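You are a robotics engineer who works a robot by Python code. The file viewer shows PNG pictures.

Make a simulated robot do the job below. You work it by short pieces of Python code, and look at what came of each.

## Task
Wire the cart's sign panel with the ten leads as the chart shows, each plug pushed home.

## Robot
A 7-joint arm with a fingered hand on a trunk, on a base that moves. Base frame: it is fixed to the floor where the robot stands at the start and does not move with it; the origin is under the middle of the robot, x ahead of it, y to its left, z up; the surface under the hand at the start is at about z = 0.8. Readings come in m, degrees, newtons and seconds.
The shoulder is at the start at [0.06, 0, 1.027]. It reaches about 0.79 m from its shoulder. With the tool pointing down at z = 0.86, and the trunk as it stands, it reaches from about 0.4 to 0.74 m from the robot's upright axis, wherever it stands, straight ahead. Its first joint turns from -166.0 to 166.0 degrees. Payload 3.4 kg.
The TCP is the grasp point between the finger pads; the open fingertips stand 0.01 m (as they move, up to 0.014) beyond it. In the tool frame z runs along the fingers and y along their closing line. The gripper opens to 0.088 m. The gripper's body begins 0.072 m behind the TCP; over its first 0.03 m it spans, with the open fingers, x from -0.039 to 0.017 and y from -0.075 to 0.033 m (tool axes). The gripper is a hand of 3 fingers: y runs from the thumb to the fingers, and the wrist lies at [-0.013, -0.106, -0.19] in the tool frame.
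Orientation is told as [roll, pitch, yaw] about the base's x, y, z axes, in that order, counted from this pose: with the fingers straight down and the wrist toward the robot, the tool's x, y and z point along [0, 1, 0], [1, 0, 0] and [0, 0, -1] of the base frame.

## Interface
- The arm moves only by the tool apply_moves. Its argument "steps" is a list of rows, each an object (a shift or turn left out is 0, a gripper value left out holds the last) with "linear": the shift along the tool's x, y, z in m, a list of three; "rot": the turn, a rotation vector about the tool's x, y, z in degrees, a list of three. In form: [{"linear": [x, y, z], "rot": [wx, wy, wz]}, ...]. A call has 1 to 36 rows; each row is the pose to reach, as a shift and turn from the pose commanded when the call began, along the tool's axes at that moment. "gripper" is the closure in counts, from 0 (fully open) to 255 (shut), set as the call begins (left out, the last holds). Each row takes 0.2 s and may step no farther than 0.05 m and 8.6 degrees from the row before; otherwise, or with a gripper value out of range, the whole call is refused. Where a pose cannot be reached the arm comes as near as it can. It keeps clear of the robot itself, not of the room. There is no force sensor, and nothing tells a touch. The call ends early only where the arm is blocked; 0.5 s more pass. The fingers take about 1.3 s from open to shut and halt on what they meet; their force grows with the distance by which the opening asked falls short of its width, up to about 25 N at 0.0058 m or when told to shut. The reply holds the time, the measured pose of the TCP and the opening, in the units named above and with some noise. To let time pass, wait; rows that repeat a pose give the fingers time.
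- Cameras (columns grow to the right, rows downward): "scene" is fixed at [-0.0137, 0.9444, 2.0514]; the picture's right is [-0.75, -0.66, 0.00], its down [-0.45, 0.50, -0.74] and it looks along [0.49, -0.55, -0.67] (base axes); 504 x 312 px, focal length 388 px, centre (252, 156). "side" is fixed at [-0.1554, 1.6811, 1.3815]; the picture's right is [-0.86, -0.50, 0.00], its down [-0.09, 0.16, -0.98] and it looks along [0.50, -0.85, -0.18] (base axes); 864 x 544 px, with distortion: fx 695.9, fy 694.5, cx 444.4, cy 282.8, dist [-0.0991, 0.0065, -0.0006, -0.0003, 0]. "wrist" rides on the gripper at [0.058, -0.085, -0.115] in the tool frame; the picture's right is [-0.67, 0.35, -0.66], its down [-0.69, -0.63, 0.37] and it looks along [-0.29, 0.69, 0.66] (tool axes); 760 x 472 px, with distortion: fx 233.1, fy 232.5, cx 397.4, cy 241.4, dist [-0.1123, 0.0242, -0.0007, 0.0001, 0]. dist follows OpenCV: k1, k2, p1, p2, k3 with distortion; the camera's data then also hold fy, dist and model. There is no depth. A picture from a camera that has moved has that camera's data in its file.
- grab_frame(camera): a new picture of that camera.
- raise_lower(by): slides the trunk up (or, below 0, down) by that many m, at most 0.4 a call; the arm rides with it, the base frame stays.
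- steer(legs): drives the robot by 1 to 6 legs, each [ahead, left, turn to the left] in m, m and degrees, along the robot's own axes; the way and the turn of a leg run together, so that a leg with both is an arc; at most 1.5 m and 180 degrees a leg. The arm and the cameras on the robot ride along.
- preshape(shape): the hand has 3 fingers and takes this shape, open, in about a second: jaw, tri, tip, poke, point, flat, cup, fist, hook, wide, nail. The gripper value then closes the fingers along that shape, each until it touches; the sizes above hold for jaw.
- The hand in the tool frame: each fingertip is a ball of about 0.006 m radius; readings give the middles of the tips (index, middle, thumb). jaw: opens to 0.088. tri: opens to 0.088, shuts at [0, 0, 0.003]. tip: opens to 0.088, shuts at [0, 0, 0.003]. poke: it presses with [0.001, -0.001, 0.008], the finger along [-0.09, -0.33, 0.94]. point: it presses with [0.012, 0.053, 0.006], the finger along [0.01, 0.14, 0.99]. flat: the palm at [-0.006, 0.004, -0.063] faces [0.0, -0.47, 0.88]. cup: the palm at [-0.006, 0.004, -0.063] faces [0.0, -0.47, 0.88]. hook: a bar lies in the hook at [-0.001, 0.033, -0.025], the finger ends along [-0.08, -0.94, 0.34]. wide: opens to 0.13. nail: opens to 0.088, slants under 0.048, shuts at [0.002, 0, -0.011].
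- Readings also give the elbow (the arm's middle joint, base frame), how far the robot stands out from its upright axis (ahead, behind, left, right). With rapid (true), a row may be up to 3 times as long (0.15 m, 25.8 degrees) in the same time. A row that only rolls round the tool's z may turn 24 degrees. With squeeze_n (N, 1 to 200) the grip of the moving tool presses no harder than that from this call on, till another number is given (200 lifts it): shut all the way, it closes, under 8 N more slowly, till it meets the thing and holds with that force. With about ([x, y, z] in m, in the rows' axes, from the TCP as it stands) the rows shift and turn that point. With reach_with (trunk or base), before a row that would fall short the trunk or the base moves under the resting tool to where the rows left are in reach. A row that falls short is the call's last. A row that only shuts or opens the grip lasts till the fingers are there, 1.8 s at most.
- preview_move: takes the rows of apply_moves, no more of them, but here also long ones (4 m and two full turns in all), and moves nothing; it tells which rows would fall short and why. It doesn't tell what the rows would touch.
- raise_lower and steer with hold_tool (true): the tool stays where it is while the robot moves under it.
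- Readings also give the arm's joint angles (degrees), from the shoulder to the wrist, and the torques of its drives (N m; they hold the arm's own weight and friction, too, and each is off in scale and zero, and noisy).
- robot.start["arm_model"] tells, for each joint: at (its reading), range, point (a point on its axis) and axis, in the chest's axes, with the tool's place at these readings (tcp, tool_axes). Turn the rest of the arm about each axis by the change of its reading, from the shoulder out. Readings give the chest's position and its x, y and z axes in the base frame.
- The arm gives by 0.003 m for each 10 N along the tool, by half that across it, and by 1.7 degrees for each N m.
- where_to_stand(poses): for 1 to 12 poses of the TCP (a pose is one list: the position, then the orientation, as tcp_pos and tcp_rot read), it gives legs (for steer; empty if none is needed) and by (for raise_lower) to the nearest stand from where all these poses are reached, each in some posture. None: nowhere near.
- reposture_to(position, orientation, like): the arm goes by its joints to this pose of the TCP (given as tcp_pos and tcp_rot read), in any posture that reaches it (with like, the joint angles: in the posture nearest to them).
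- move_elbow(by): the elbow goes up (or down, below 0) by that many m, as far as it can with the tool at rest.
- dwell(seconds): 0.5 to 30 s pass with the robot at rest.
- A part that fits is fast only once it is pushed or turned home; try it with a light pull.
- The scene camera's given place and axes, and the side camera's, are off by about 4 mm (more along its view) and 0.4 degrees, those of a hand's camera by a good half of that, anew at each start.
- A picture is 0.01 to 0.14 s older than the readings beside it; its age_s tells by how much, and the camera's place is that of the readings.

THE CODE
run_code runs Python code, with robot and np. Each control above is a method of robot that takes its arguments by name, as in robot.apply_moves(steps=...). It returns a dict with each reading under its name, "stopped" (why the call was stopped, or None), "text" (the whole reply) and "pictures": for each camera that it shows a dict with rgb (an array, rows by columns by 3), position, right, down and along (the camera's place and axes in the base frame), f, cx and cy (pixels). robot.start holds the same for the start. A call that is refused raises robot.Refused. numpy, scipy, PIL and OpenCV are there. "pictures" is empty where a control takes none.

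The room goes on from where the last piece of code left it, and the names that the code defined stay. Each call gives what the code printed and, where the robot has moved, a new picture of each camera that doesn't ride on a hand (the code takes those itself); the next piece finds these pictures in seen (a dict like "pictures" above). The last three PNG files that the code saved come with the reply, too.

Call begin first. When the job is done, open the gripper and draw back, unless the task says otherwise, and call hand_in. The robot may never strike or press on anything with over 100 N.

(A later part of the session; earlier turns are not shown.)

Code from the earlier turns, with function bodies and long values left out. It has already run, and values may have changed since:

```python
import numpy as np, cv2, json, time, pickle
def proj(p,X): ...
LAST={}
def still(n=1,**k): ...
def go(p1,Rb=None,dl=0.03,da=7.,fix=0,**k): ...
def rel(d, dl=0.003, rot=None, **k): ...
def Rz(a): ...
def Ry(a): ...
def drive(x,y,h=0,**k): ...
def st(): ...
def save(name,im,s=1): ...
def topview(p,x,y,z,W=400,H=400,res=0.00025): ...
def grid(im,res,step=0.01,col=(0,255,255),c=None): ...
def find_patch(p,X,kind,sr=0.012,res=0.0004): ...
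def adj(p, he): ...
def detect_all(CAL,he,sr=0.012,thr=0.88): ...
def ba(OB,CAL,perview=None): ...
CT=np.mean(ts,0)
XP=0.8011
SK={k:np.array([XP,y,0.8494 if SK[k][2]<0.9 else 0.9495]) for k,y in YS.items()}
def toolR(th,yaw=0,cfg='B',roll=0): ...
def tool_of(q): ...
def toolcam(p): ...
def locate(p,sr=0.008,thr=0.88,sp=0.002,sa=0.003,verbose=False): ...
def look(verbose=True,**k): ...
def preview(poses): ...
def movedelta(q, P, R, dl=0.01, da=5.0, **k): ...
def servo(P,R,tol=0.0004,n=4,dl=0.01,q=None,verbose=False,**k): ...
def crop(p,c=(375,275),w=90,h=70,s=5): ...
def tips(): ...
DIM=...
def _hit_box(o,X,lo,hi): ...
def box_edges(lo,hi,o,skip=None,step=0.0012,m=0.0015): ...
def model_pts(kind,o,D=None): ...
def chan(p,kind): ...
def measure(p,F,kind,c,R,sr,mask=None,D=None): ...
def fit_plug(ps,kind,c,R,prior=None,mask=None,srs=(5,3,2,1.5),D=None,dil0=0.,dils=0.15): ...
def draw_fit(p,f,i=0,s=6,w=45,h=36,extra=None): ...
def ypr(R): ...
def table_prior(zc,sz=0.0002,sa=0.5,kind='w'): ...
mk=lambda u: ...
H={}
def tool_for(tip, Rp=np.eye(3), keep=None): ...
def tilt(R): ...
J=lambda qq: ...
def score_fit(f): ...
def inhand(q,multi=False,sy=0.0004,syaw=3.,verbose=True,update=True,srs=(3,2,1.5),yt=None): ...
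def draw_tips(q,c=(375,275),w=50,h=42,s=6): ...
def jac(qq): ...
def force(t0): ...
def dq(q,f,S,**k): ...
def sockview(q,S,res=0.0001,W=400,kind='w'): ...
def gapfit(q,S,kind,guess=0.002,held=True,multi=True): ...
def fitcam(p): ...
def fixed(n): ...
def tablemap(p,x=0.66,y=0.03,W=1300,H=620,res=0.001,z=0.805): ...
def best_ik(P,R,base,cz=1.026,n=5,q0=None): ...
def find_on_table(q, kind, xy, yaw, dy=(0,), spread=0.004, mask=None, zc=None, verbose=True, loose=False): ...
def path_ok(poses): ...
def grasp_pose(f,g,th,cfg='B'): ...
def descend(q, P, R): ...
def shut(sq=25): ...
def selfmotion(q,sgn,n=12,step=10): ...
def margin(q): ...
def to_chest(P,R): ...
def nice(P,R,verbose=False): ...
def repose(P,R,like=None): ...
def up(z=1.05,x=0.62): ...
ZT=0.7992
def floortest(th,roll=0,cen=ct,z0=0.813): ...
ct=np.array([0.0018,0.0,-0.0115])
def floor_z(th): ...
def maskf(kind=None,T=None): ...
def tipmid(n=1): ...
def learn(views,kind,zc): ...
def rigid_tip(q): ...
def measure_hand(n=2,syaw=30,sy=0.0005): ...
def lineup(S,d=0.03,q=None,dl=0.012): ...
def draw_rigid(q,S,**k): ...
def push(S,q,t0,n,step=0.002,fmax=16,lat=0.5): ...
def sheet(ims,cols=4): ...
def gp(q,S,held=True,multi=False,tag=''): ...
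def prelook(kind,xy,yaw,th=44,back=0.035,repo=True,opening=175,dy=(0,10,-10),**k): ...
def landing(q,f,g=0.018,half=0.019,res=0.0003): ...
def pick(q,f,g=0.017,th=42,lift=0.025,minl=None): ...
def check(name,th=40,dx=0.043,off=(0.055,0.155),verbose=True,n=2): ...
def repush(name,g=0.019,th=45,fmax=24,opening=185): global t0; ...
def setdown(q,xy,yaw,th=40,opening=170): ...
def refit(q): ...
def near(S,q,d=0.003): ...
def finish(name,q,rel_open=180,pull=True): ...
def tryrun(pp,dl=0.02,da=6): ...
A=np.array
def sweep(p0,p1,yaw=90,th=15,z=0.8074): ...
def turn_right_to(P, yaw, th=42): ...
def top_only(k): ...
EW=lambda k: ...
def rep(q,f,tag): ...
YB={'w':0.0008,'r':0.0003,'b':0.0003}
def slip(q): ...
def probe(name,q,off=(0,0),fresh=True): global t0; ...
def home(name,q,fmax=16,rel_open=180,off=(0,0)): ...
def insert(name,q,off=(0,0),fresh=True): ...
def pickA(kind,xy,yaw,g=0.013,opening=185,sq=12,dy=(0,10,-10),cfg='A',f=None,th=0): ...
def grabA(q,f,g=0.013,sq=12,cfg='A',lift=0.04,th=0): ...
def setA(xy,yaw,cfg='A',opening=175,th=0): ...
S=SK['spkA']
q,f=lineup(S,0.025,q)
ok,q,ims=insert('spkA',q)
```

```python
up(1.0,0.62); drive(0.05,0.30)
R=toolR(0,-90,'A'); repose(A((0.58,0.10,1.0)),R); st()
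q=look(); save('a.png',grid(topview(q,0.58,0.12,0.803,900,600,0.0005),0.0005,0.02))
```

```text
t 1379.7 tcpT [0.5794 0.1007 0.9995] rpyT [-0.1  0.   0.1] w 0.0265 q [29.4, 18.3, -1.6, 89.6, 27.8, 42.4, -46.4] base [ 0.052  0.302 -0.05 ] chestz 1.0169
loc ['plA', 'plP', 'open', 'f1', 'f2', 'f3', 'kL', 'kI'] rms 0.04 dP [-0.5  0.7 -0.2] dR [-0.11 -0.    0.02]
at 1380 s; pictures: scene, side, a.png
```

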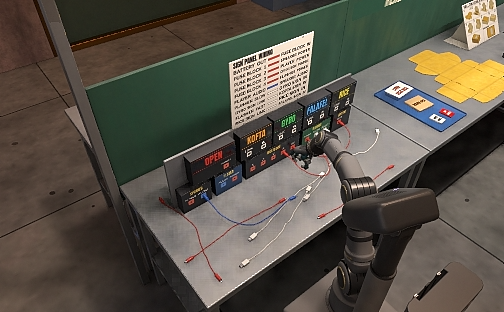

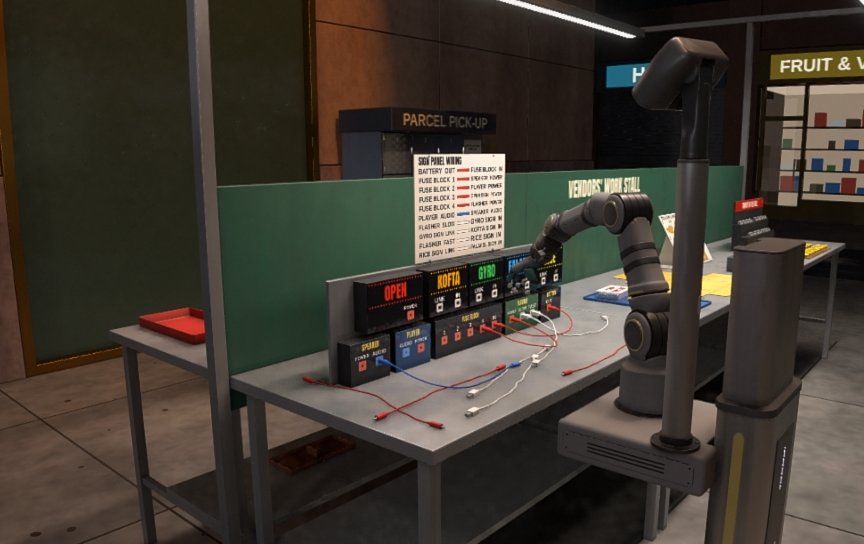

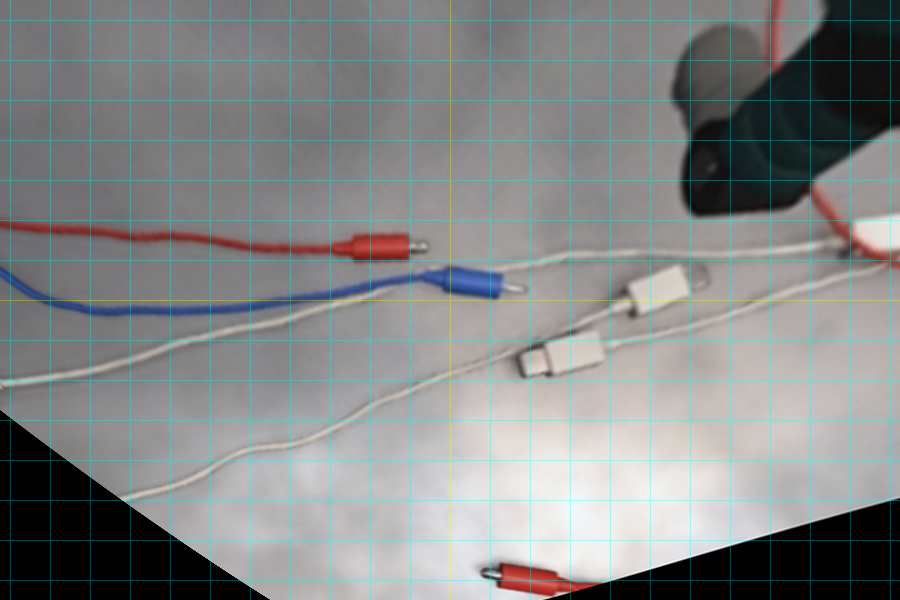

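```python
drive(0.11,0.31); still(1,gripper=190)
ok=turn_right_to((0.589,0.109),-90); st()
if ok:
    q,f=prelook('b',(0.589,0.109),-92,th=42,opening=190,repo=False,dy=(0,-8),loose=True)
    save('a.png',landing(q,f,0.018,0.015)); print(preview([grasp_pose(f,0.018,42)])[:200])
```

```text
t 1389.6 tcpT [0.6111 0.1105 0.8599] rpyT [ 41.8   0.1 179.9] w 0.0221 q [-17.9, 86.0, -76.2, 47.0, 27.7, 102.1, 164.8] base [0.111 0.305 0.25 ] chestz 1.0156
loc [] rms 0.00 dP [0. 0. 0.] dR [0. 0. 0.]
t 1390.9 tcpT [0.6083 0.107  0.8258] rpyT [ 41.9   0.1 178.2] w 0.0221 q [-15.7, 89.5, -74.1, 43.8, 29.2, 101.7, 169.0] base [0.111 0.305 0.25 ] chestz 1.0156
 on table: mid [0.5871 0.1094 0.8056] ypr [-98.6   2.2  -0.6] n 69 68 rms 0.16
every row is in reach
fingertips at the last pose, as now bent (base frame): [[0.583, 0.013, 0.806], [0.61, 0.032, 0.822], [0.616, 0.002, 0.807]]
at 1391 s; pictures: scene, side, a.png
```

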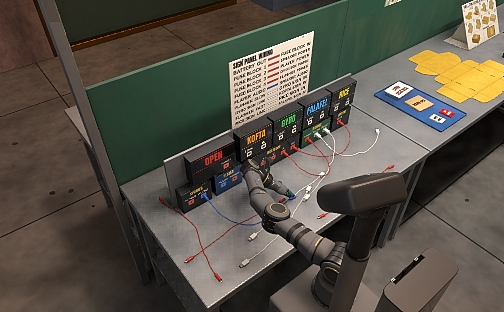

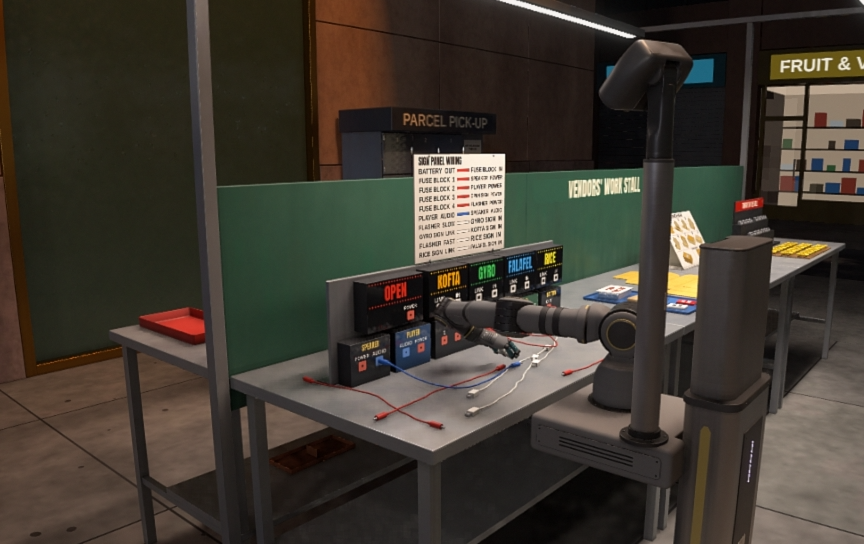

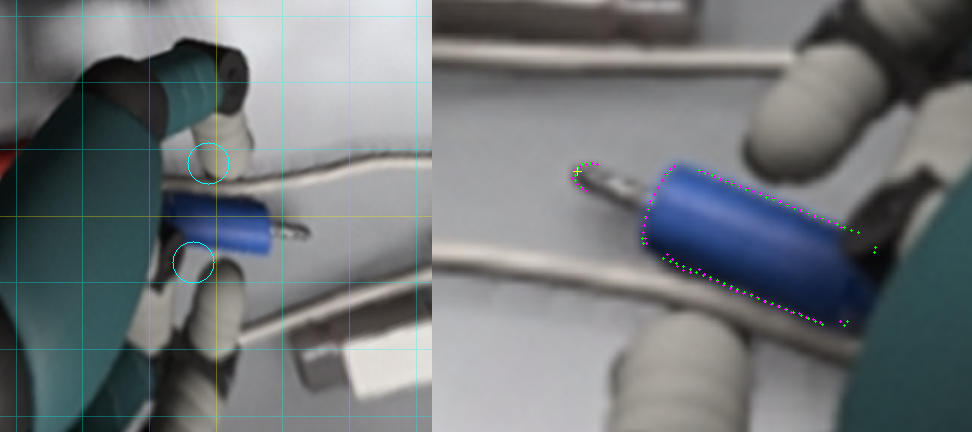

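```python
q,f,ims=pick(q,f,g=0.018,th=43,lift=0.035)
save('a.png',np.hstack(ims)); q=look(False); save('b.png',q['rgb'],1.3); st()
```

```text
at grasp, off by [-0.9 -1.1  1.1] 0
 on table: mid [0.5829 0.1056 0.8056] ypr [-103.7    0.4   -0.3] n 69 65 rms 0.26
 plug tip [0.5856 0.0799 0.8495] ypr [-94.6 -10.5  -0. ] grip [  4.2  -2.1 -12.3] n 59 55 rms 0.18 dil 0.02
 width 0.0074 tips [  3.    8.  -10.3   2.  -12.7 -12.3] pinch in plug frame [-18.9   0.3  -1.7]
t 1403.9 tcpT [0.5848 0.1071 0.8317] rpyT [ 43.1  -0.5 171.6] w 0.0074 q [-16.9, 86.7, -75.1, 48.8, 28.3, 105.4, 170.1] base [0.111 0.305 0.25 ] chestz 0.9957
at 1404 s; pictures: scene, side, a.png, b.png
```

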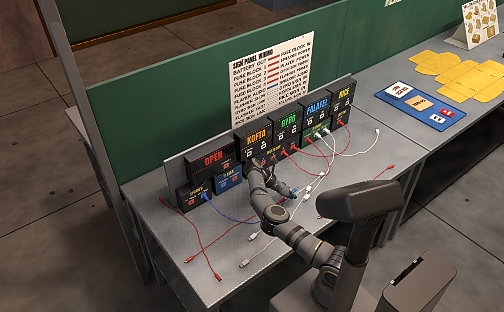

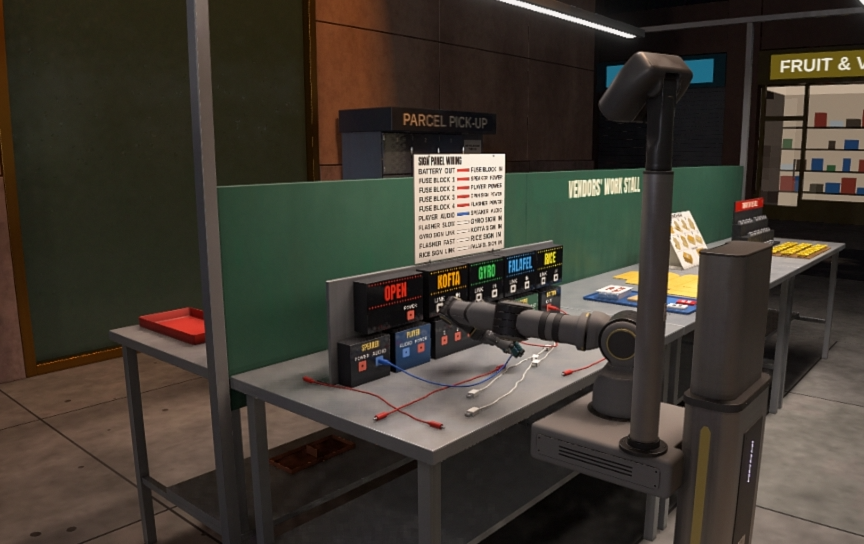

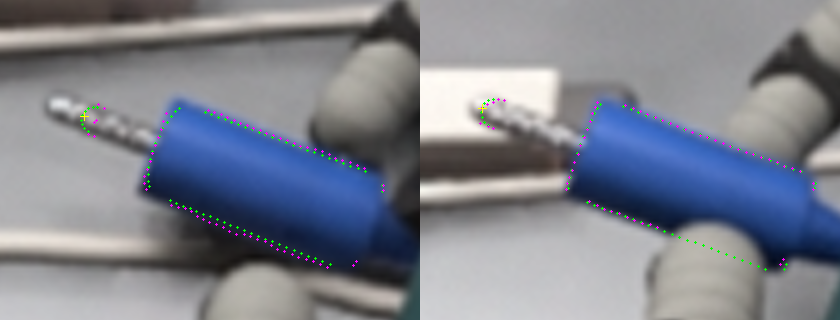

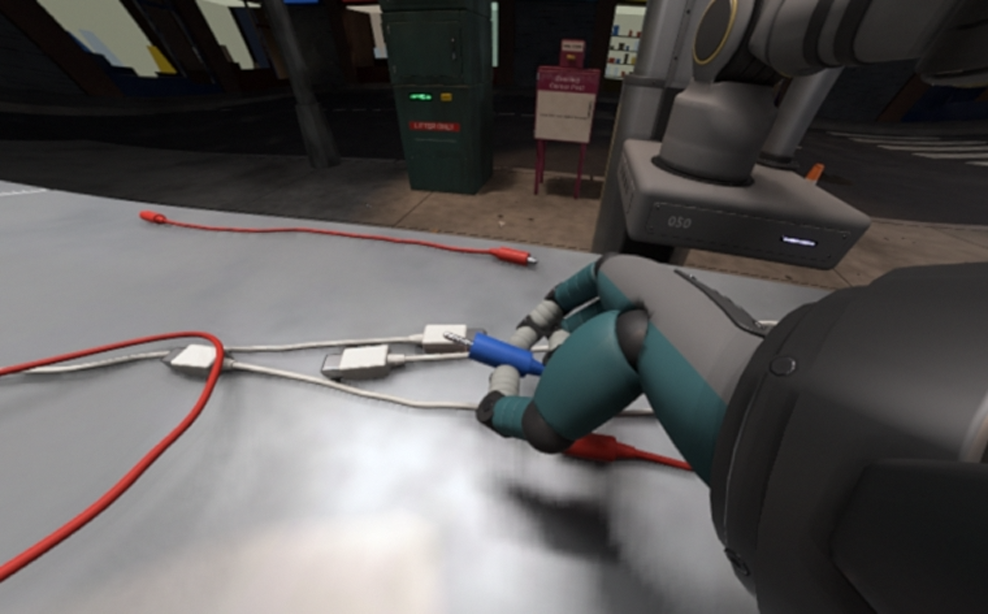

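```python
S=SK['plA']
ok=tryrun([(A((0.60,0.12,0.88)),toolR(42,-85)),(A((0.65,0.20,0.90)),toolR(42,-40)),(A((0.68,0.25,0.89)),toolR(42,0))],dl=0.015); st()
if ok:
    drive(0.11,0.41); ok=tryrun([(A((0.71,S[1],0.88)),toolR(42,0))],dl=0.012); st()
    q,f=measure_hand(1); ims=[draw_fit(f['p'],f,s=5,w=42,h=32)]
    q,f=lineup(S,0.03,q); ims+= [draw_fit(f['p'],f,s=5,w=42,h=32),sockview(q,S,W=320,kind='b')]; st()
    save('a.png',np.hstack(ims)); save('b.png',q['rgb'],1.3)
```

```text
t 1409.3 tcpT [0.68   0.2523 0.8912] rpyT [ 42.1   0.1 -89.8] w 0.0062 q [-66.4, 54.0, -75.3, 112.1, 17.1, 17.2, 105.8] base [0.111 0.305 0.25 ] chestz 0.9896
t 1412.2 tcpT [0.7109 0.3188 0.8803] rpyT [ 42.    0.  -90.1] w 0.0061 q [-53.7, 55.3, -68.7, 104.2, 17.7, 15.1, 102.9] base [ 0.109  0.415 -0.15 ] chestz 0.9896
 plug tip [0.7376 0.3273 0.901 ] ypr [  9.4 -16.8  -0.7] grip [  3.7  -2.1 -12.2] n 62 60 rms 0.16 dil 0.04
 plug tip [0.7711 0.3199 0.8498] ypr [-0.1  0.8  1.9] grip [  3.8  -2.3 -12.7] n 58 55 rms 0.23 dil -0.01
 tilt 25.9 rpy [ 26.1   0.  -98.5] tips [ 0.0035  0.0067 -0.0102  0.0007 -0.013  -0.0118]
t 1414.9 tcpT [0.738  0.3175 0.8363] rpyT [ 24.7  -0.1 -98.8] w 0.0061 q [-38.1, 66.3, -62.6, 74.8, 16.9, 46.2, 103.8] base [ 0.109  0.415 -0.15 ] chestz 0.9896
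at 1415 s; pictures: scene, side, a.png, b.png
```

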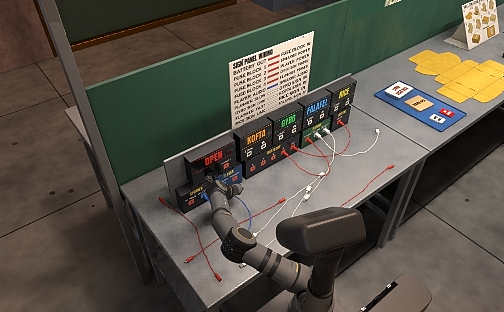

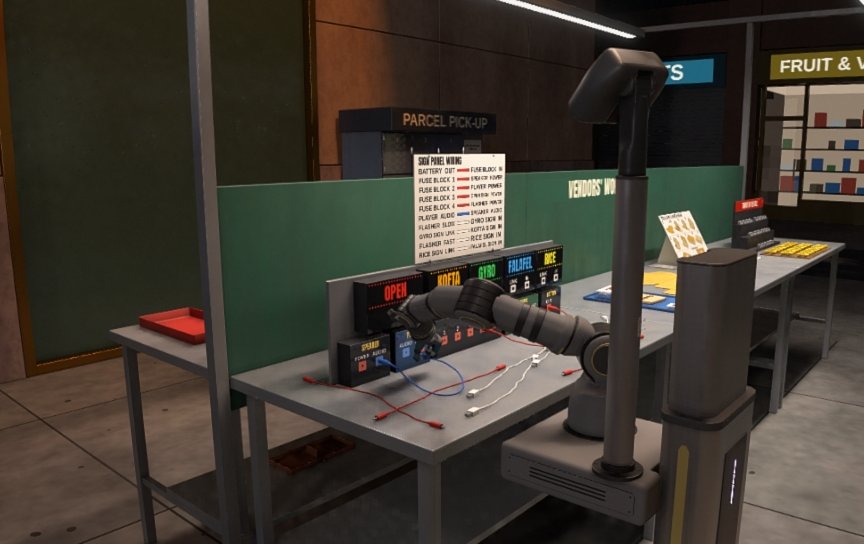

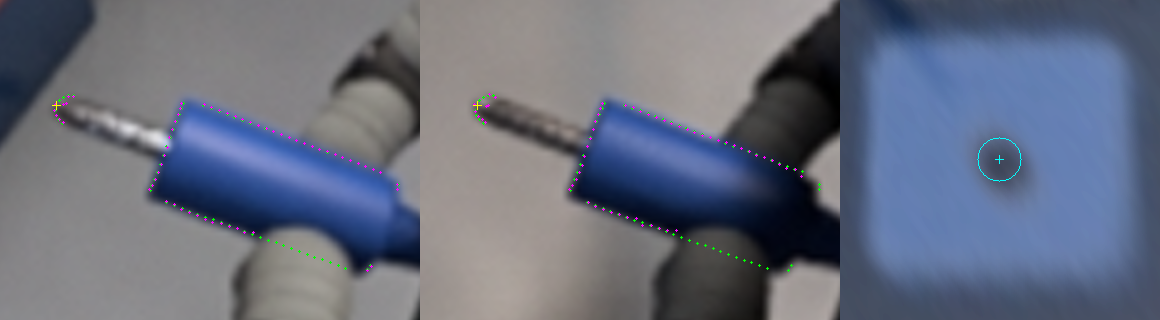

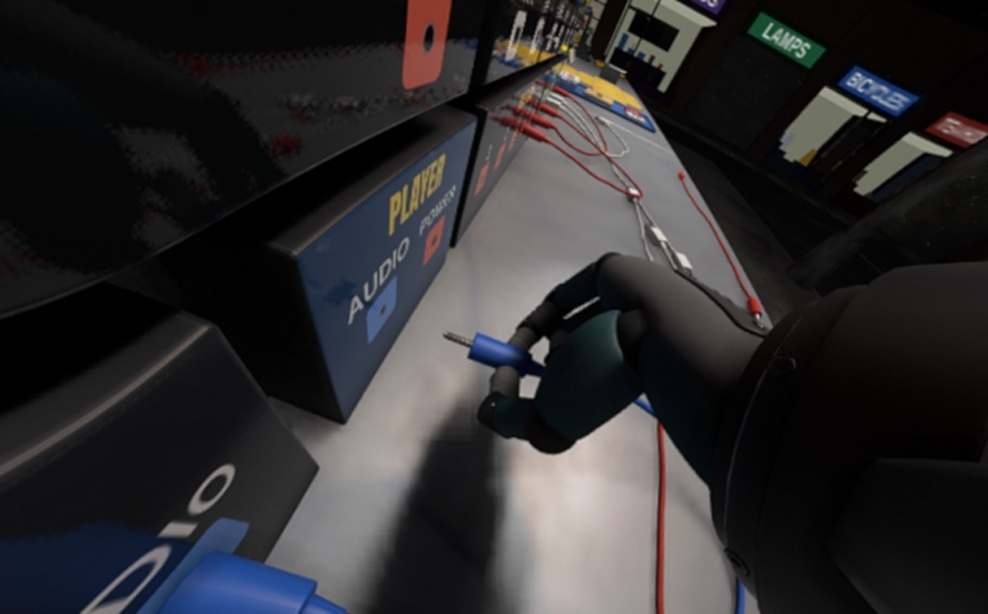

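```python
src='''
def lay(q,xy,yaw,th=47,opening=200):
    k=H['kind']; g=H['g']; R=toolR(th,yaw); P=A([xy[0],xy[1],floor_z(th)+0.0003])-R@ct
    go(P+[0,0,0.02],R,dl=0.012); q=look(False); q=servo(P+[0,0,0.008],R,q=q,n=2,tol=0.0007); movedelta(q,P,R,dl=0.003)
    still(3,gripper=opening); q=look(False); mid=A(xy)+(g-DIM[k]['L']/2)*A([np.cos(np.radians(yaw)),np.sin(np.radians(yaw))])
    f=find_on_table(q,k,mid,yaw,dy=(0,10,-10),mask=maskf(k),loose=True)
    return q,f
def regrip(q,f,g=0.018,th=47,lift=0.025,minl=None,sq=17):
    k=f['kind']; P,R=grasp_pose(f,g,th)
    q=servo(P,R,q=q,n=2,tol=0.0007,dl=0.003); f=find_on_table(q,k,f['mid'],f['yaw'],spread=0.003,mask=maskf(k)); ims=[draw_fit(q,f,s=5,w=42,h=32)]
    H.clear(); H.update(kind=k,g=g,c=q['R'].T@(f['c']-q['tcp']),R=q['R'].T@f['R'],minl=minl or 45,ys=[])
    still(1,gripper=255,squeeze_n=8); still(2)
    rel([0,0,0.005],0.003); still(3,gripper=255,squeeze_n=sq); H['ys'].append(tipmid()[1]); rel([0,0,lift-0.005],0.005); H['ys'].append(tipmid()[1])
    H['c']=H['c']+np.array([0,np.mean(H['ys'])-(H['c']-H['R'][:,0]*g)[1],0])
    q=look(False); H['yt']=float(np.mean(H['ys']))+YB[k]; f=inhand(q,multi=True,sy=0.0005,syaw=30); ims.append(draw_fit(f['p'],f,s=5,w=42,h=32))
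    T=tips(); d=(T[0]+T[2])/2-f['c']; print(' width',LAST['gripper_width'],'tips',(T[[0,2]].ravel()*1000).round(1),'pinch in plug frame',(f['R'].T@d*1000).round(1))
    H['g']=float(np.clip(-(f['R'].T@d)[0],0.008,0.025))
    return q,f,ims
def camx(S):
    P,R=tool_for(S+[DIM[H['kind']]['tl'],0,0]); return XP-(P+R@CT)[0]
'''
open('lib24.py','w').write(src); exec(src)
print('cam clearance',camx(S))
rel([-0.02,0,0.0],0.01)
q,f=lay(q,(0.705,0.25),-20)
save('a.png',landing(q,f,0.018,0.015))
```

```text
cam clearance 0.0034519169937735628
 on table: mid [0.7126 0.2467 0.8106] ypr [-25.1   8.9   1.3] n 70 61 rms 0.26
at 1425 s; pictures: scene, side, a.png
```

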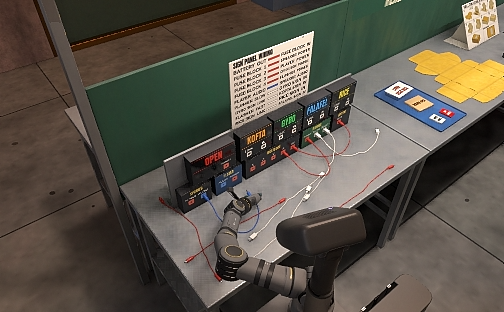

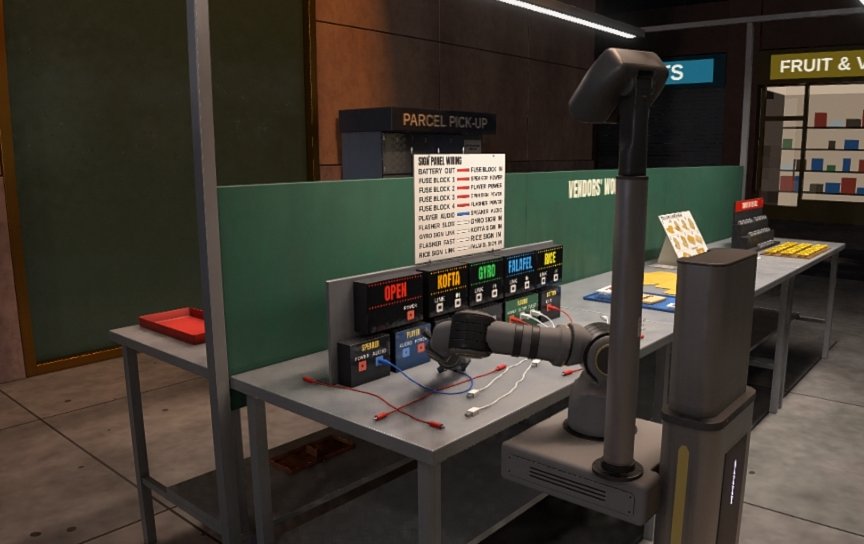

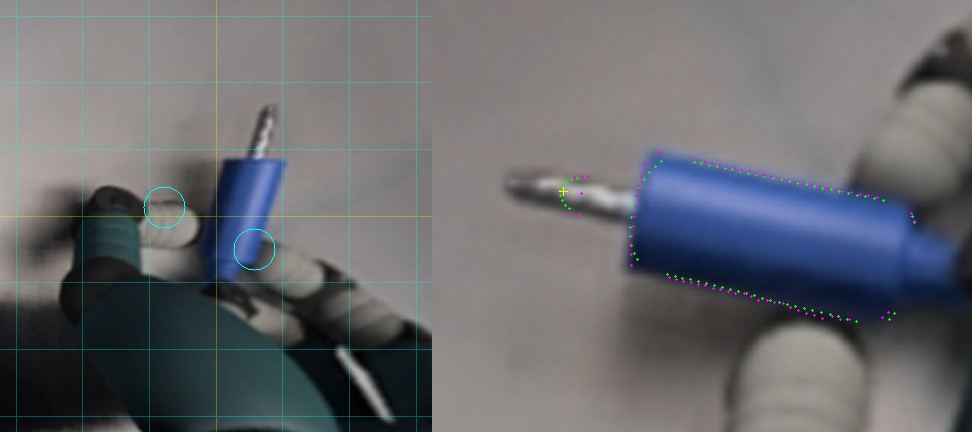

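```python
def fit_free(q,k,mid,yaw,pitches=(0,-10,-20,-30),yaws=(0,10,-10,20),mask=None):
    L=DIM[k]['L']; best=None
    def pr(c,R):
        lo=min(c[2],(c-R[:,0]*L)[2]); r=[(lo-(ZT+0.006))/0.001]
        return r
    for pt in pitches:
        for da in yaws:
            R=Rz(yaw+da)@Ry(pt); c=A([mid[0],mid[1],ZT+0.006+abs(np.sin(np.radians(pt)))*L/2])+R[:,0]*L/2
            f=fit_plug(q,k,c,R,prior=pr,dils=0.1,srs=(6,4,2.5,1.5),mask=mask)
            if best is None or f['inl']>best['inl']: best=f
    f=best; f['mid']=f['c']-f['R'][:,0]*L/2; f['yaw']=float(ypr(f['R'])[0]); print(' free fit: mid',f['mid'],'ypr',ypr(f['R']),f['n'],f['inl'],'rms %.2f'%f['rms']); return f
q=look(); f=fit_free(q,'b',(0.712,0.247),-20,mask=maskf('b')); save('a.png',draw_fit(q,f)); print(tips(),LAST['gripper_width'])
pd=fixed('side'); u=proj(pd,A([0.70,0.27,0.83])).astype(int); save('b.png',pd['rgb'][u[1]-50:u[1]+50,u[0]-90:u[0]+70],6)
```

```text
loc ['plP', 'f1', 'f2', 'kI', 'gL'] rms 0.21 dP [0.1 0.3 0.6] dR [0.02 0.18 0.26]
 free fit: mid [0.7131 0.246  0.8104] ypr [ -6.6 -12.5  -0.6] 74 72 rms 0.19
[[ 0.0023  0.0155 -0.0098]
 [-0.0083 -0.0031 -0.0388]
 [ 0.0014 -0.0161 -0.0116]] 0.0186
at 1425 s; pictures: scene, side, a.png, b.png
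```

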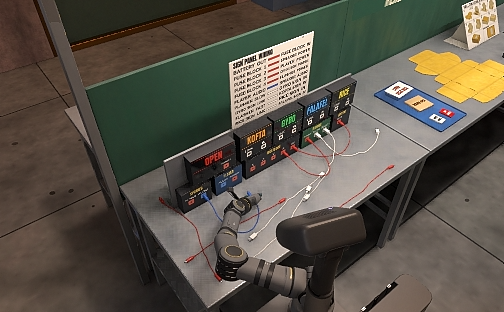

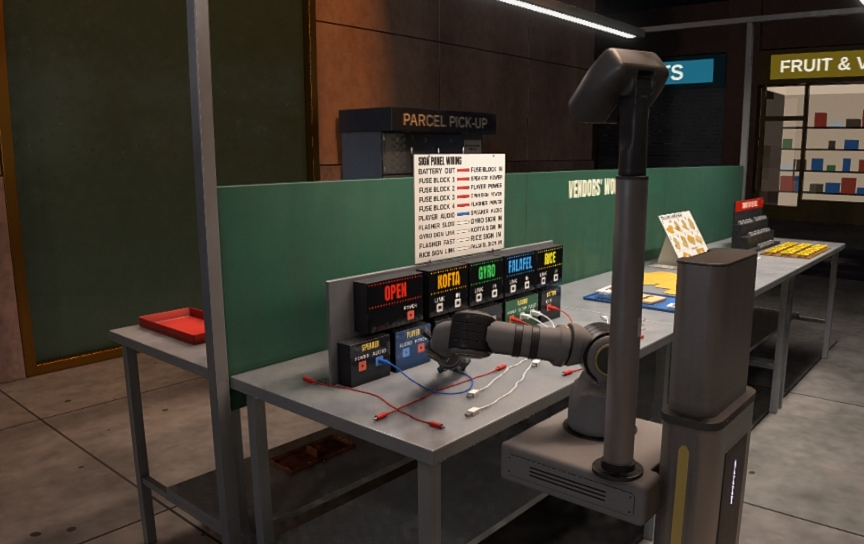

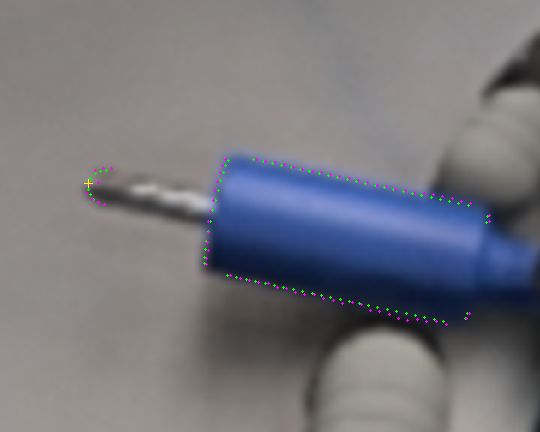

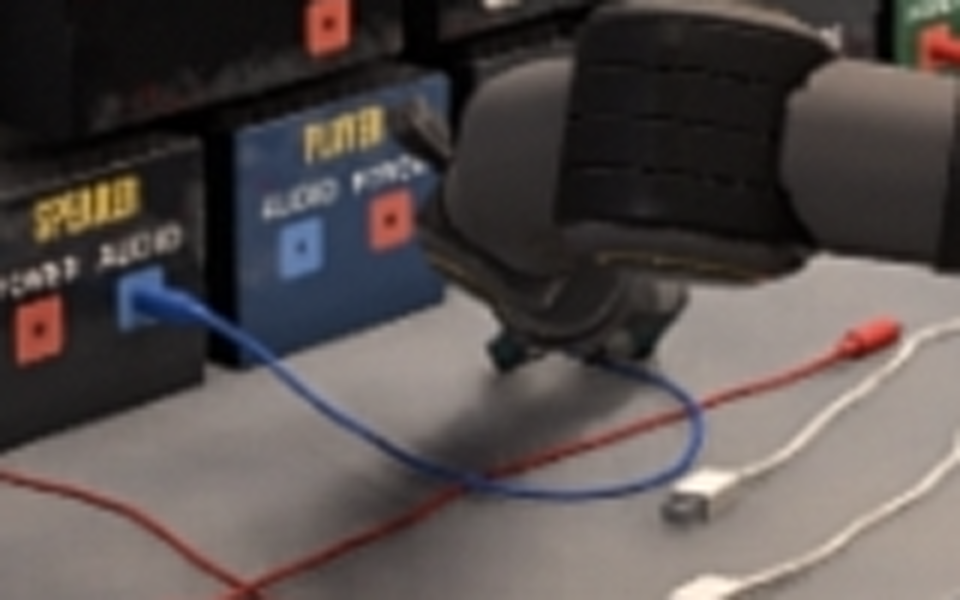

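```python
def regrip2(q,f,g=0.018,th=52,lift=0.025,minl=None,sq=20,dyaw=0):
    k=f['kind']; P,R=grasp_pose(f,g,th)
    if dyaw: G=P+R@ct; R=Rz(dyaw)@R; P=G-R@ct
    q=servo(P,R,q=q,n=2,tol=0.0007,dl=0.003); f=fit_free(q,k,f['mid'],f['yaw'],pitches=(0,-12),yaws=(0,-8),mask=maskf(k)); ims=[draw_fit(q,f,s=5,w=42,h=32)]
    H.clear(); H.update(kind=k,g=g,c=q['R'].T@(f['c']-q['tcp']),R=q['R'].T@f['R'],minl=minl or 45,ys=[])
    still(1,gripper=255,squeeze_n=8); still(2); still(3,gripper=255,squeeze_n=sq)
    rel([0,0,0.005],0.003); H['ys'].append(tipmid()[1]); rel([0,0,lift-0.005],0.005); H['ys'].append(tipmid()[1])
    H['c']=H['c']+np.array([0,np.mean(H['ys'])-(H['c']-H['R'][:,0]*g)[1],0])
    q=look(False); H['yt']=float(np.mean(H['ys']))+YB[k]; f=inhand(q,multi=True,sy=0.0005,syaw=30); ims.append(draw_fit(f['p'],f,s=5,w=42,h=32))
    T=tips(); d=(T[0]+T[2])/2-f['c']; print(' width',LAST['gripper_width'],'tips',(T[[0,2]].ravel()*1000).round(1),'pinch in plug frame',(f['R'].T@d*1000).round(1))
    H['g']=float(np.clip(-(f['R'].T@d)[0],0.008,0.025))
    return q,f,ims
q,f,ims=regrip2(q,f,g=0.018,th=52,dyaw=-5); save('a.png',np.hstack(ims)); print('tilt',tilt(tool_for(S)[1]),'cam',camx(S))
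```

```text
free fit: mid [0.7219 0.2431 0.8104] ypr [-23.1  15.7  -1.2] 52 49 rms 0.20
 plug tip [0.749  0.2389 0.8353] ypr [-11.7  -5.9  -0.2] grip [ 5.3 -1.7 -3.8] n 61 60 rms 0.15 dil 0.15
 width 0.0066 tips [  2.9   8.4 -10.2   1.6 -11.7 -11.8] pinch in plug frame [-25.3  -0.1   2.8]
tilt 46.0574524931286 cam 0.06160964314696471
at 1434 s; pictures: scene, side, a.png
```

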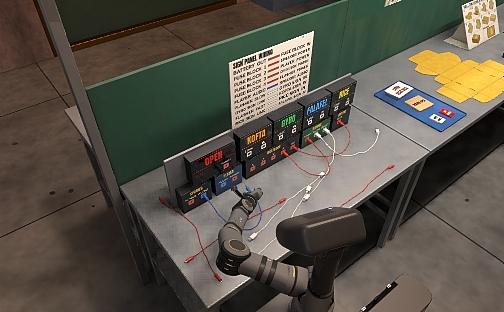

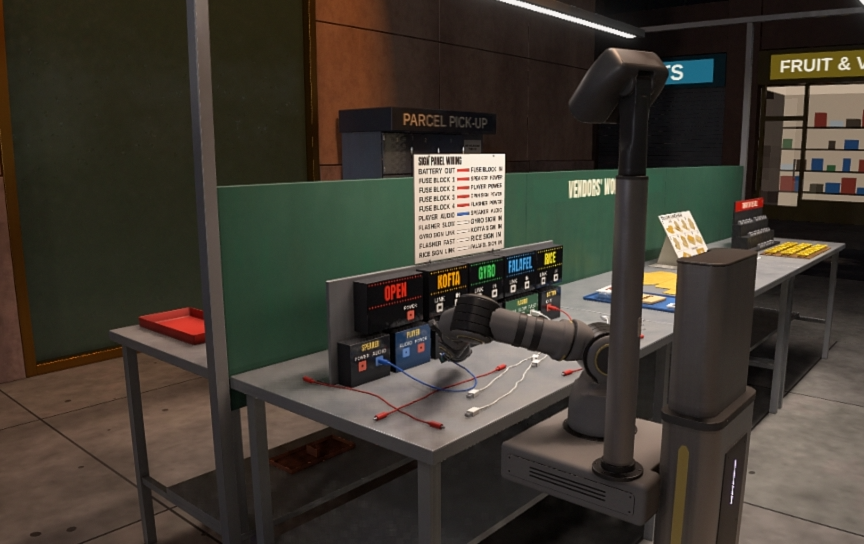

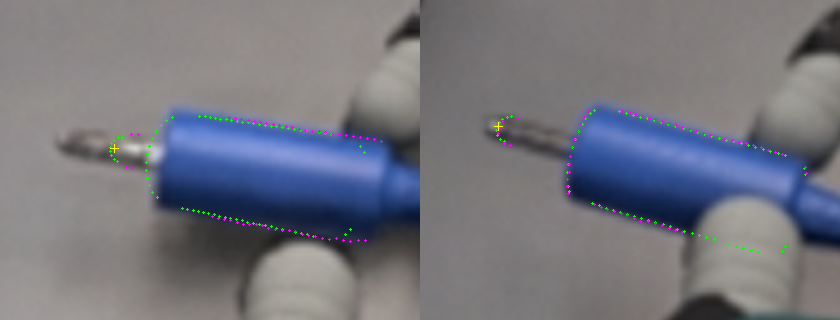

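```python
def inhand_multi(q,verbose=True):
    k=H['kind']; p=toolcam(q); g=H['g']; T=tips(); pm=(T[0]+T[2])/2; yt=H['yt']; out=[]
    def pr(c,R):
        gg=-(R[:,0]@(pm-c)); return [((c-R[:,0]*gg)[1]-yt)/0.0005]
    G=H['c']-H['R'][:,0]*g
    for a in (0,-10,10,-20):
        for b in (0,-10,10):
            R=Ry(a)@Rz(b)@H['R']; c=G+R[:,0]*g
            f=fit_plug(p,k,c,R,prior=pr,mask=maskf(k),dils=0.1,srs=(5,3,2,1.5)); out.append(f)
    out.sort(key=lambda f:-f['inl']+f['rms']*10)
    for f in out[:4]:
        if verbose: print('  ',f['n'],f['inl'],'rms %.2f dil %.2f'%(f['rms'],f['dil']),'ypr',ypr(q['R']@f['R']),'pinch',(f['R'].T@(pm-f['c'])*1000).round(1))
    f=out[0]; f['p']=p; H['c'],H['R']=f['c'],f['R']; H['g']=float(-(f['R'][:,0]@(pm-f['c']))); return f
q=look(); H['ys'].append(tipmid()[1]); f=inhand_multi(q); print(tips(),LAST['gripper_width'])
save('a.png',np.hstack([draw_fit(f['p'],f,s=8,w=45,h=35),crop(q,(372,272),45,35,8)]))
```

```text
loc ['plA', 'plP', 'f1', 'f2', 'kL', 'kI', 'gL'] rms 0.12 dP [2.2 0.5 1.3] dR [-0.03  0.2  -0.04]
   60 60 rms 0.09 dil 0.07 ypr [ -6.5 -12.2  -0.9] pinch [-24.5   0.1   2.8]
   60 60 rms 0.09 dil 0.08 ypr [ -6.6 -12.2  -8.8] pinch [-24.5  -0.3   2.8]
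   60 60 rms 0.11 dil 0.08 ypr [ -7.  -11.6  -1. ] pinch [-24.6   0.1   2.9]
   61 60 rms 0.16 dil 0.17 ypr [-11.3  -6.2  -8.5] pinch [-25.3  -0.4   2.8]
[[ 0.0029  0.0084 -0.0102]
 [-0.0068 -0.002  -0.0498]
 [ 0.0016 -0.0117 -0.0118]] 0.0066
at 1435 s; pictures: scene, side, a.png
```

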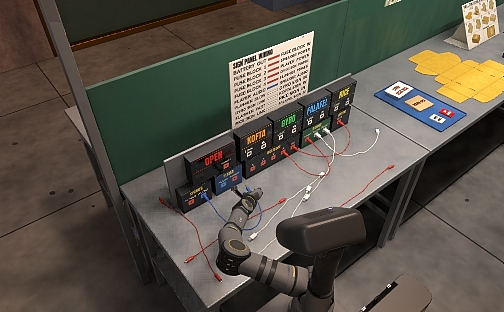

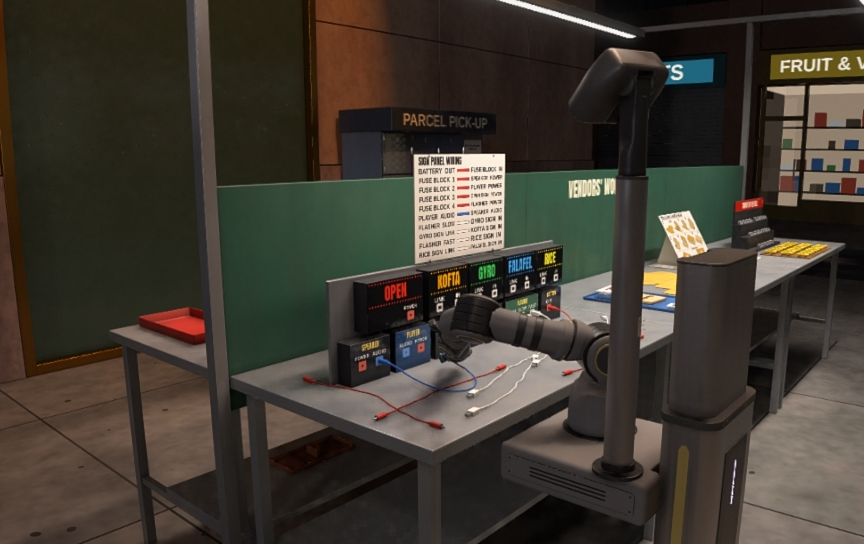

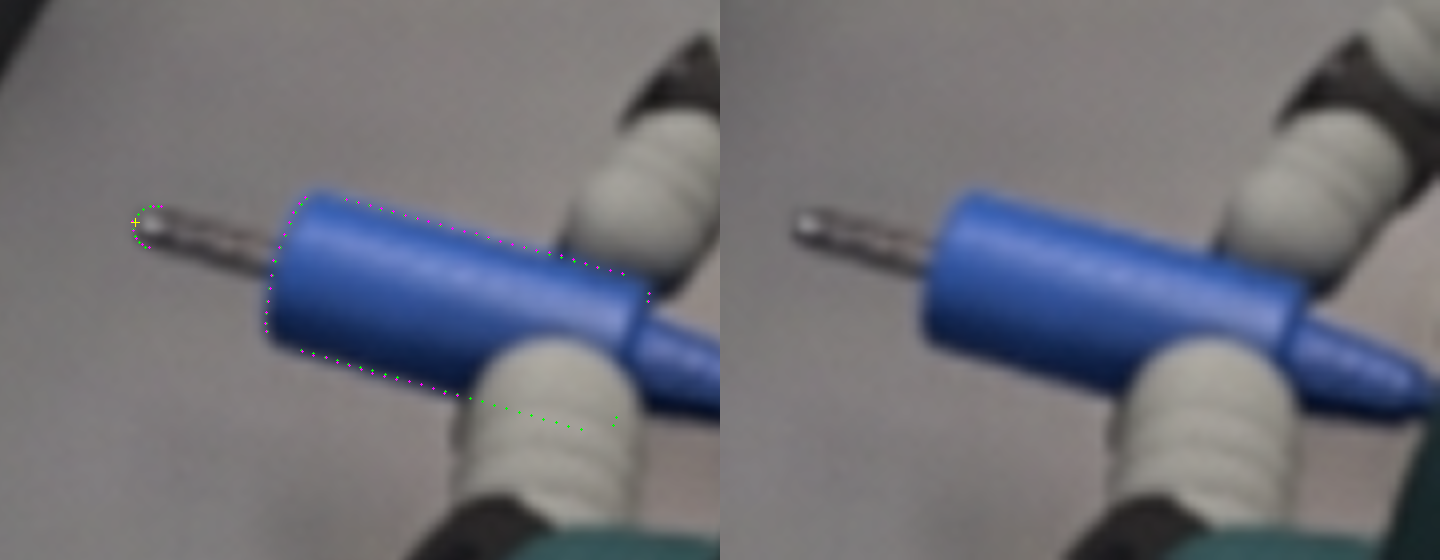

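```python
P,R=tool_for(S-[0.04,0,0]); go(P,R,dl=0.01); q=look(False); H['ys'].append(tipmid()[1]); H['yt']=float(np.mean(H['ys']))+YB['b']; f=inhand_multi(q)
q,f=lineup(S,0.03,q); ims=[draw_fit(f['p'],f,s=5,w=42,h=32)]
q,f=lineup(S,0.025,q); ims+=[draw_fit(f['p'],f,s=5,w=42,h=32)]; print(camx(S)); save('a.png',np.hstack(ims))
```

```text
62 62 rms 0.13 dil 0.06 ypr [-0.5  0.3  0.7] pinch [-24.5   0.    2.9]
   62 62 rms 0.13 dil 0.06 ypr [-0.5  0.3 -0.9] pinch [-24.5  -0.    2.9]
   62 62 rms 0.13 dil 0.06 ypr [-0.5  0.3  6.5] pinch [-24.5   0.3   2.9]
   62 62 rms 0.13 dil 0.06 ypr [-0.5  0.3  0.2] pinch [-24.5   0.    2.9]
 plug tip [0.7708 0.3216 0.849 ] ypr [3.1 0.7 0.8] grip [-0.1 -1.7 -9.1] n 62 62 rms 0.14 dil 0.04
 tilt 40.3 rpy [ 40.5   0.  -97.5] tips [ 0.0029  0.0084 -0.0102  0.0011 -0.0112 -0.0121]
 plug tip [0.7756 0.3182 0.8501] ypr [-1.  -1.2  0.7] grip [-0.1 -2.  -9.2] n 61 61 rms 0.14 dil 0.04
 tilt 39.4 rpy [ 39.6   0.  -96.1] tips [ 0.0025  0.0078 -0.0115  0.0018 -0.0122 -0.0118]
0.038367658769526525
at 1441 s; pictures: scene, side, a.png
```

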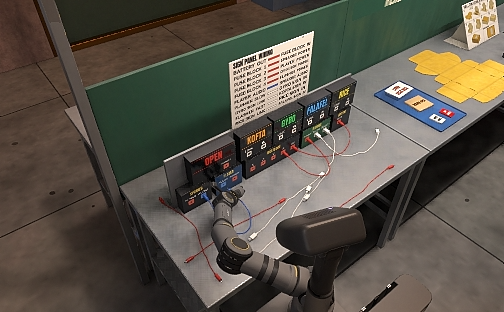

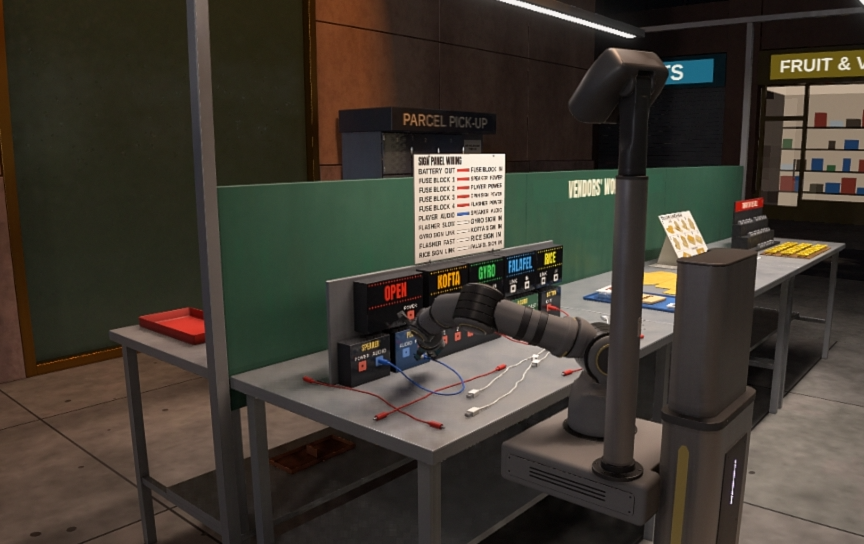

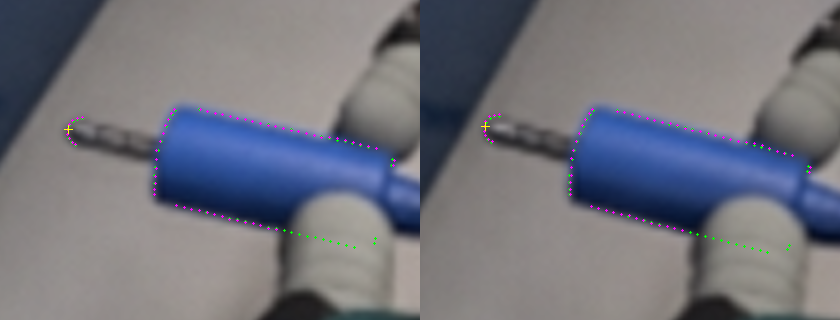

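```python
ok,q,ims=insert('plA',q); save('a.png',np.hstack(ims)); st()
```

```text
refit: side shift -0.04 mm, along sight 0.02 52
 near [-3.8 -0.   0.1] ['plP', 'open']
 probe (-1.7 -0.2 0.1):0 (-0.1 0.1 0.6):-0 (1.4 0.3 0.1):0 (2.0 0.3 -0.1):0 (2.4 0.6 -0.2):1 (3.9 0.9 0.2):1 | slip [-0.3 -0.3  0.2] [-0.   0.3 -1.8] 50 ['plP', 'open']
 depth:force 4.7:4 6.9:3 7.3:6 9.4:6 10.4:10 12.2:11 13.6:12 16.9:12 17.7:12 18.1:14 lat [0.1 1.5] [14.1 -5.6 -3.7]
 gap 0.44 [-0.3  0.9 -0. ] 42 38
 pull [-4.4 -1.1 -3.6] gap -0.91 39; push [14.5 -4.7 -4.2] gap 1.90 40; released: gap 0.46 [-1.6 -0.5  0. ] 46 41 1
plA gap [0.39, 0.35] [-0.2 -0.3  0. ] 55 55 ['plP', 'open', 'kL']
HOME
t 1492.4 tcpT [0.7568 0.2544 0.8846] rpyT [ 40.   -0.3 -90. ] w 0.0258 q [-33.6, 55.9, -60.1, 87.6, 16.5, 18.4, 95.5] base [ 0.109  0.415 -0.15 ] chestz 0.9894
at 1492 s; pictures: scene, side, a.png
```

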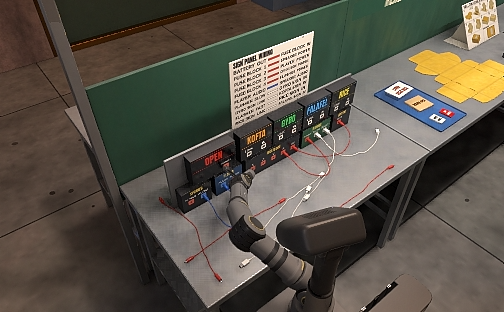

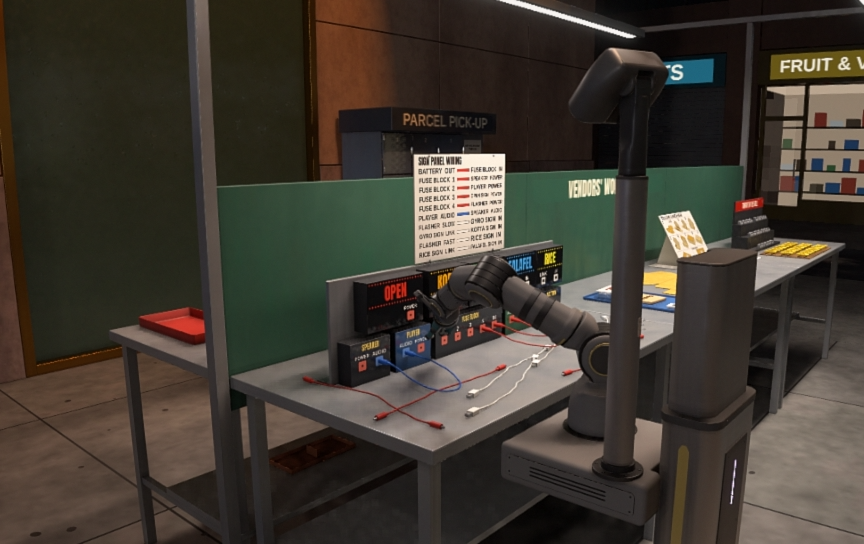

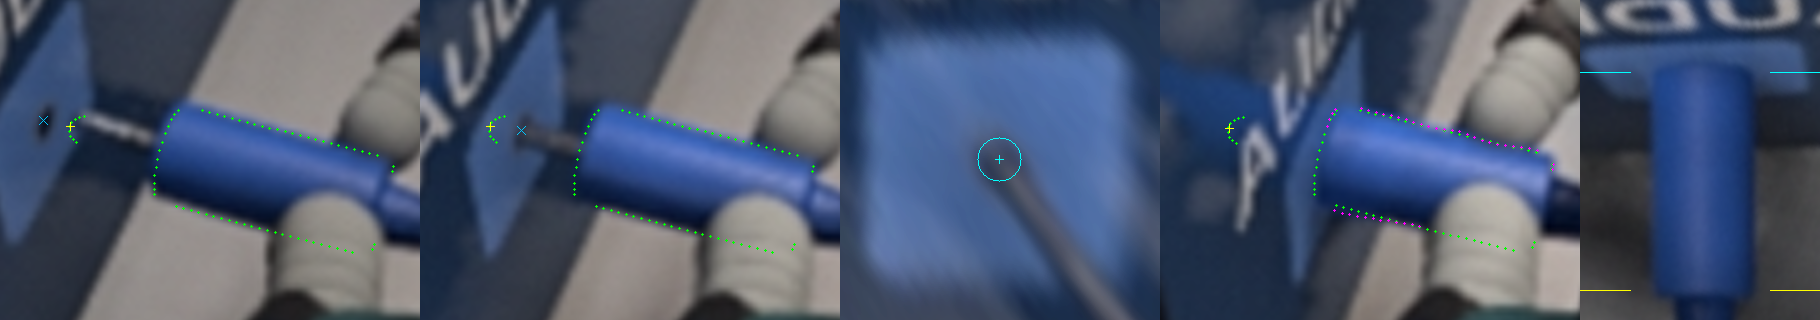

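```python
up(1.0,0.62); drive(0.11,0.35); still(1,gripper=190)
ok=turn_right_to((0.606,0.154),-90,th=45); st()
if ok:
    q,f=prelook('r',(0.606,0.154),-90,th=45,opening=190,repo=False,dy=(0,-8,8))
    save('a.png',landing(q,f,0.018,0.015)); print(preview([grasp_pose(f,0.018,45)])[:200])
```

```text
t 1503.8 tcpT [0.6258 0.1529 0.861 ] rpyT [ 45.1  -0.2 179.9] w 0.0221 q [-12.1, 86.6, -78.0, 33.0, 26.6, 109.7, 167.7] base [0.108 0.351 0.25 ] chestz 0.9895
loc [] rms 0.00 dP [0. 0. 0.] dR [0. 0. 0.]
t 1505.3 tcpT [0.6267 0.156  0.8235] rpyT [  45.     0.3 -179.8] w 0.0221 q [-12.4, 89.7, -76.1, 33.4, 27.8, 106.7, 170.8] base [0.108 0.351 0.25 ] chestz 0.9899
 on table: mid [0.6053 0.1537 0.8051] ypr [-90.1  -0.3  -0. ] n 68 62 rms 0.23
every row is in reach
fingertips at the last pose, as now bent (base frame): [[0.606, 0.051, 0.807], [0.631, 0.073, 0.821], [0.642, 0.046, 0.807]]
at 1505 s; pictures: scene, side, a.png
```

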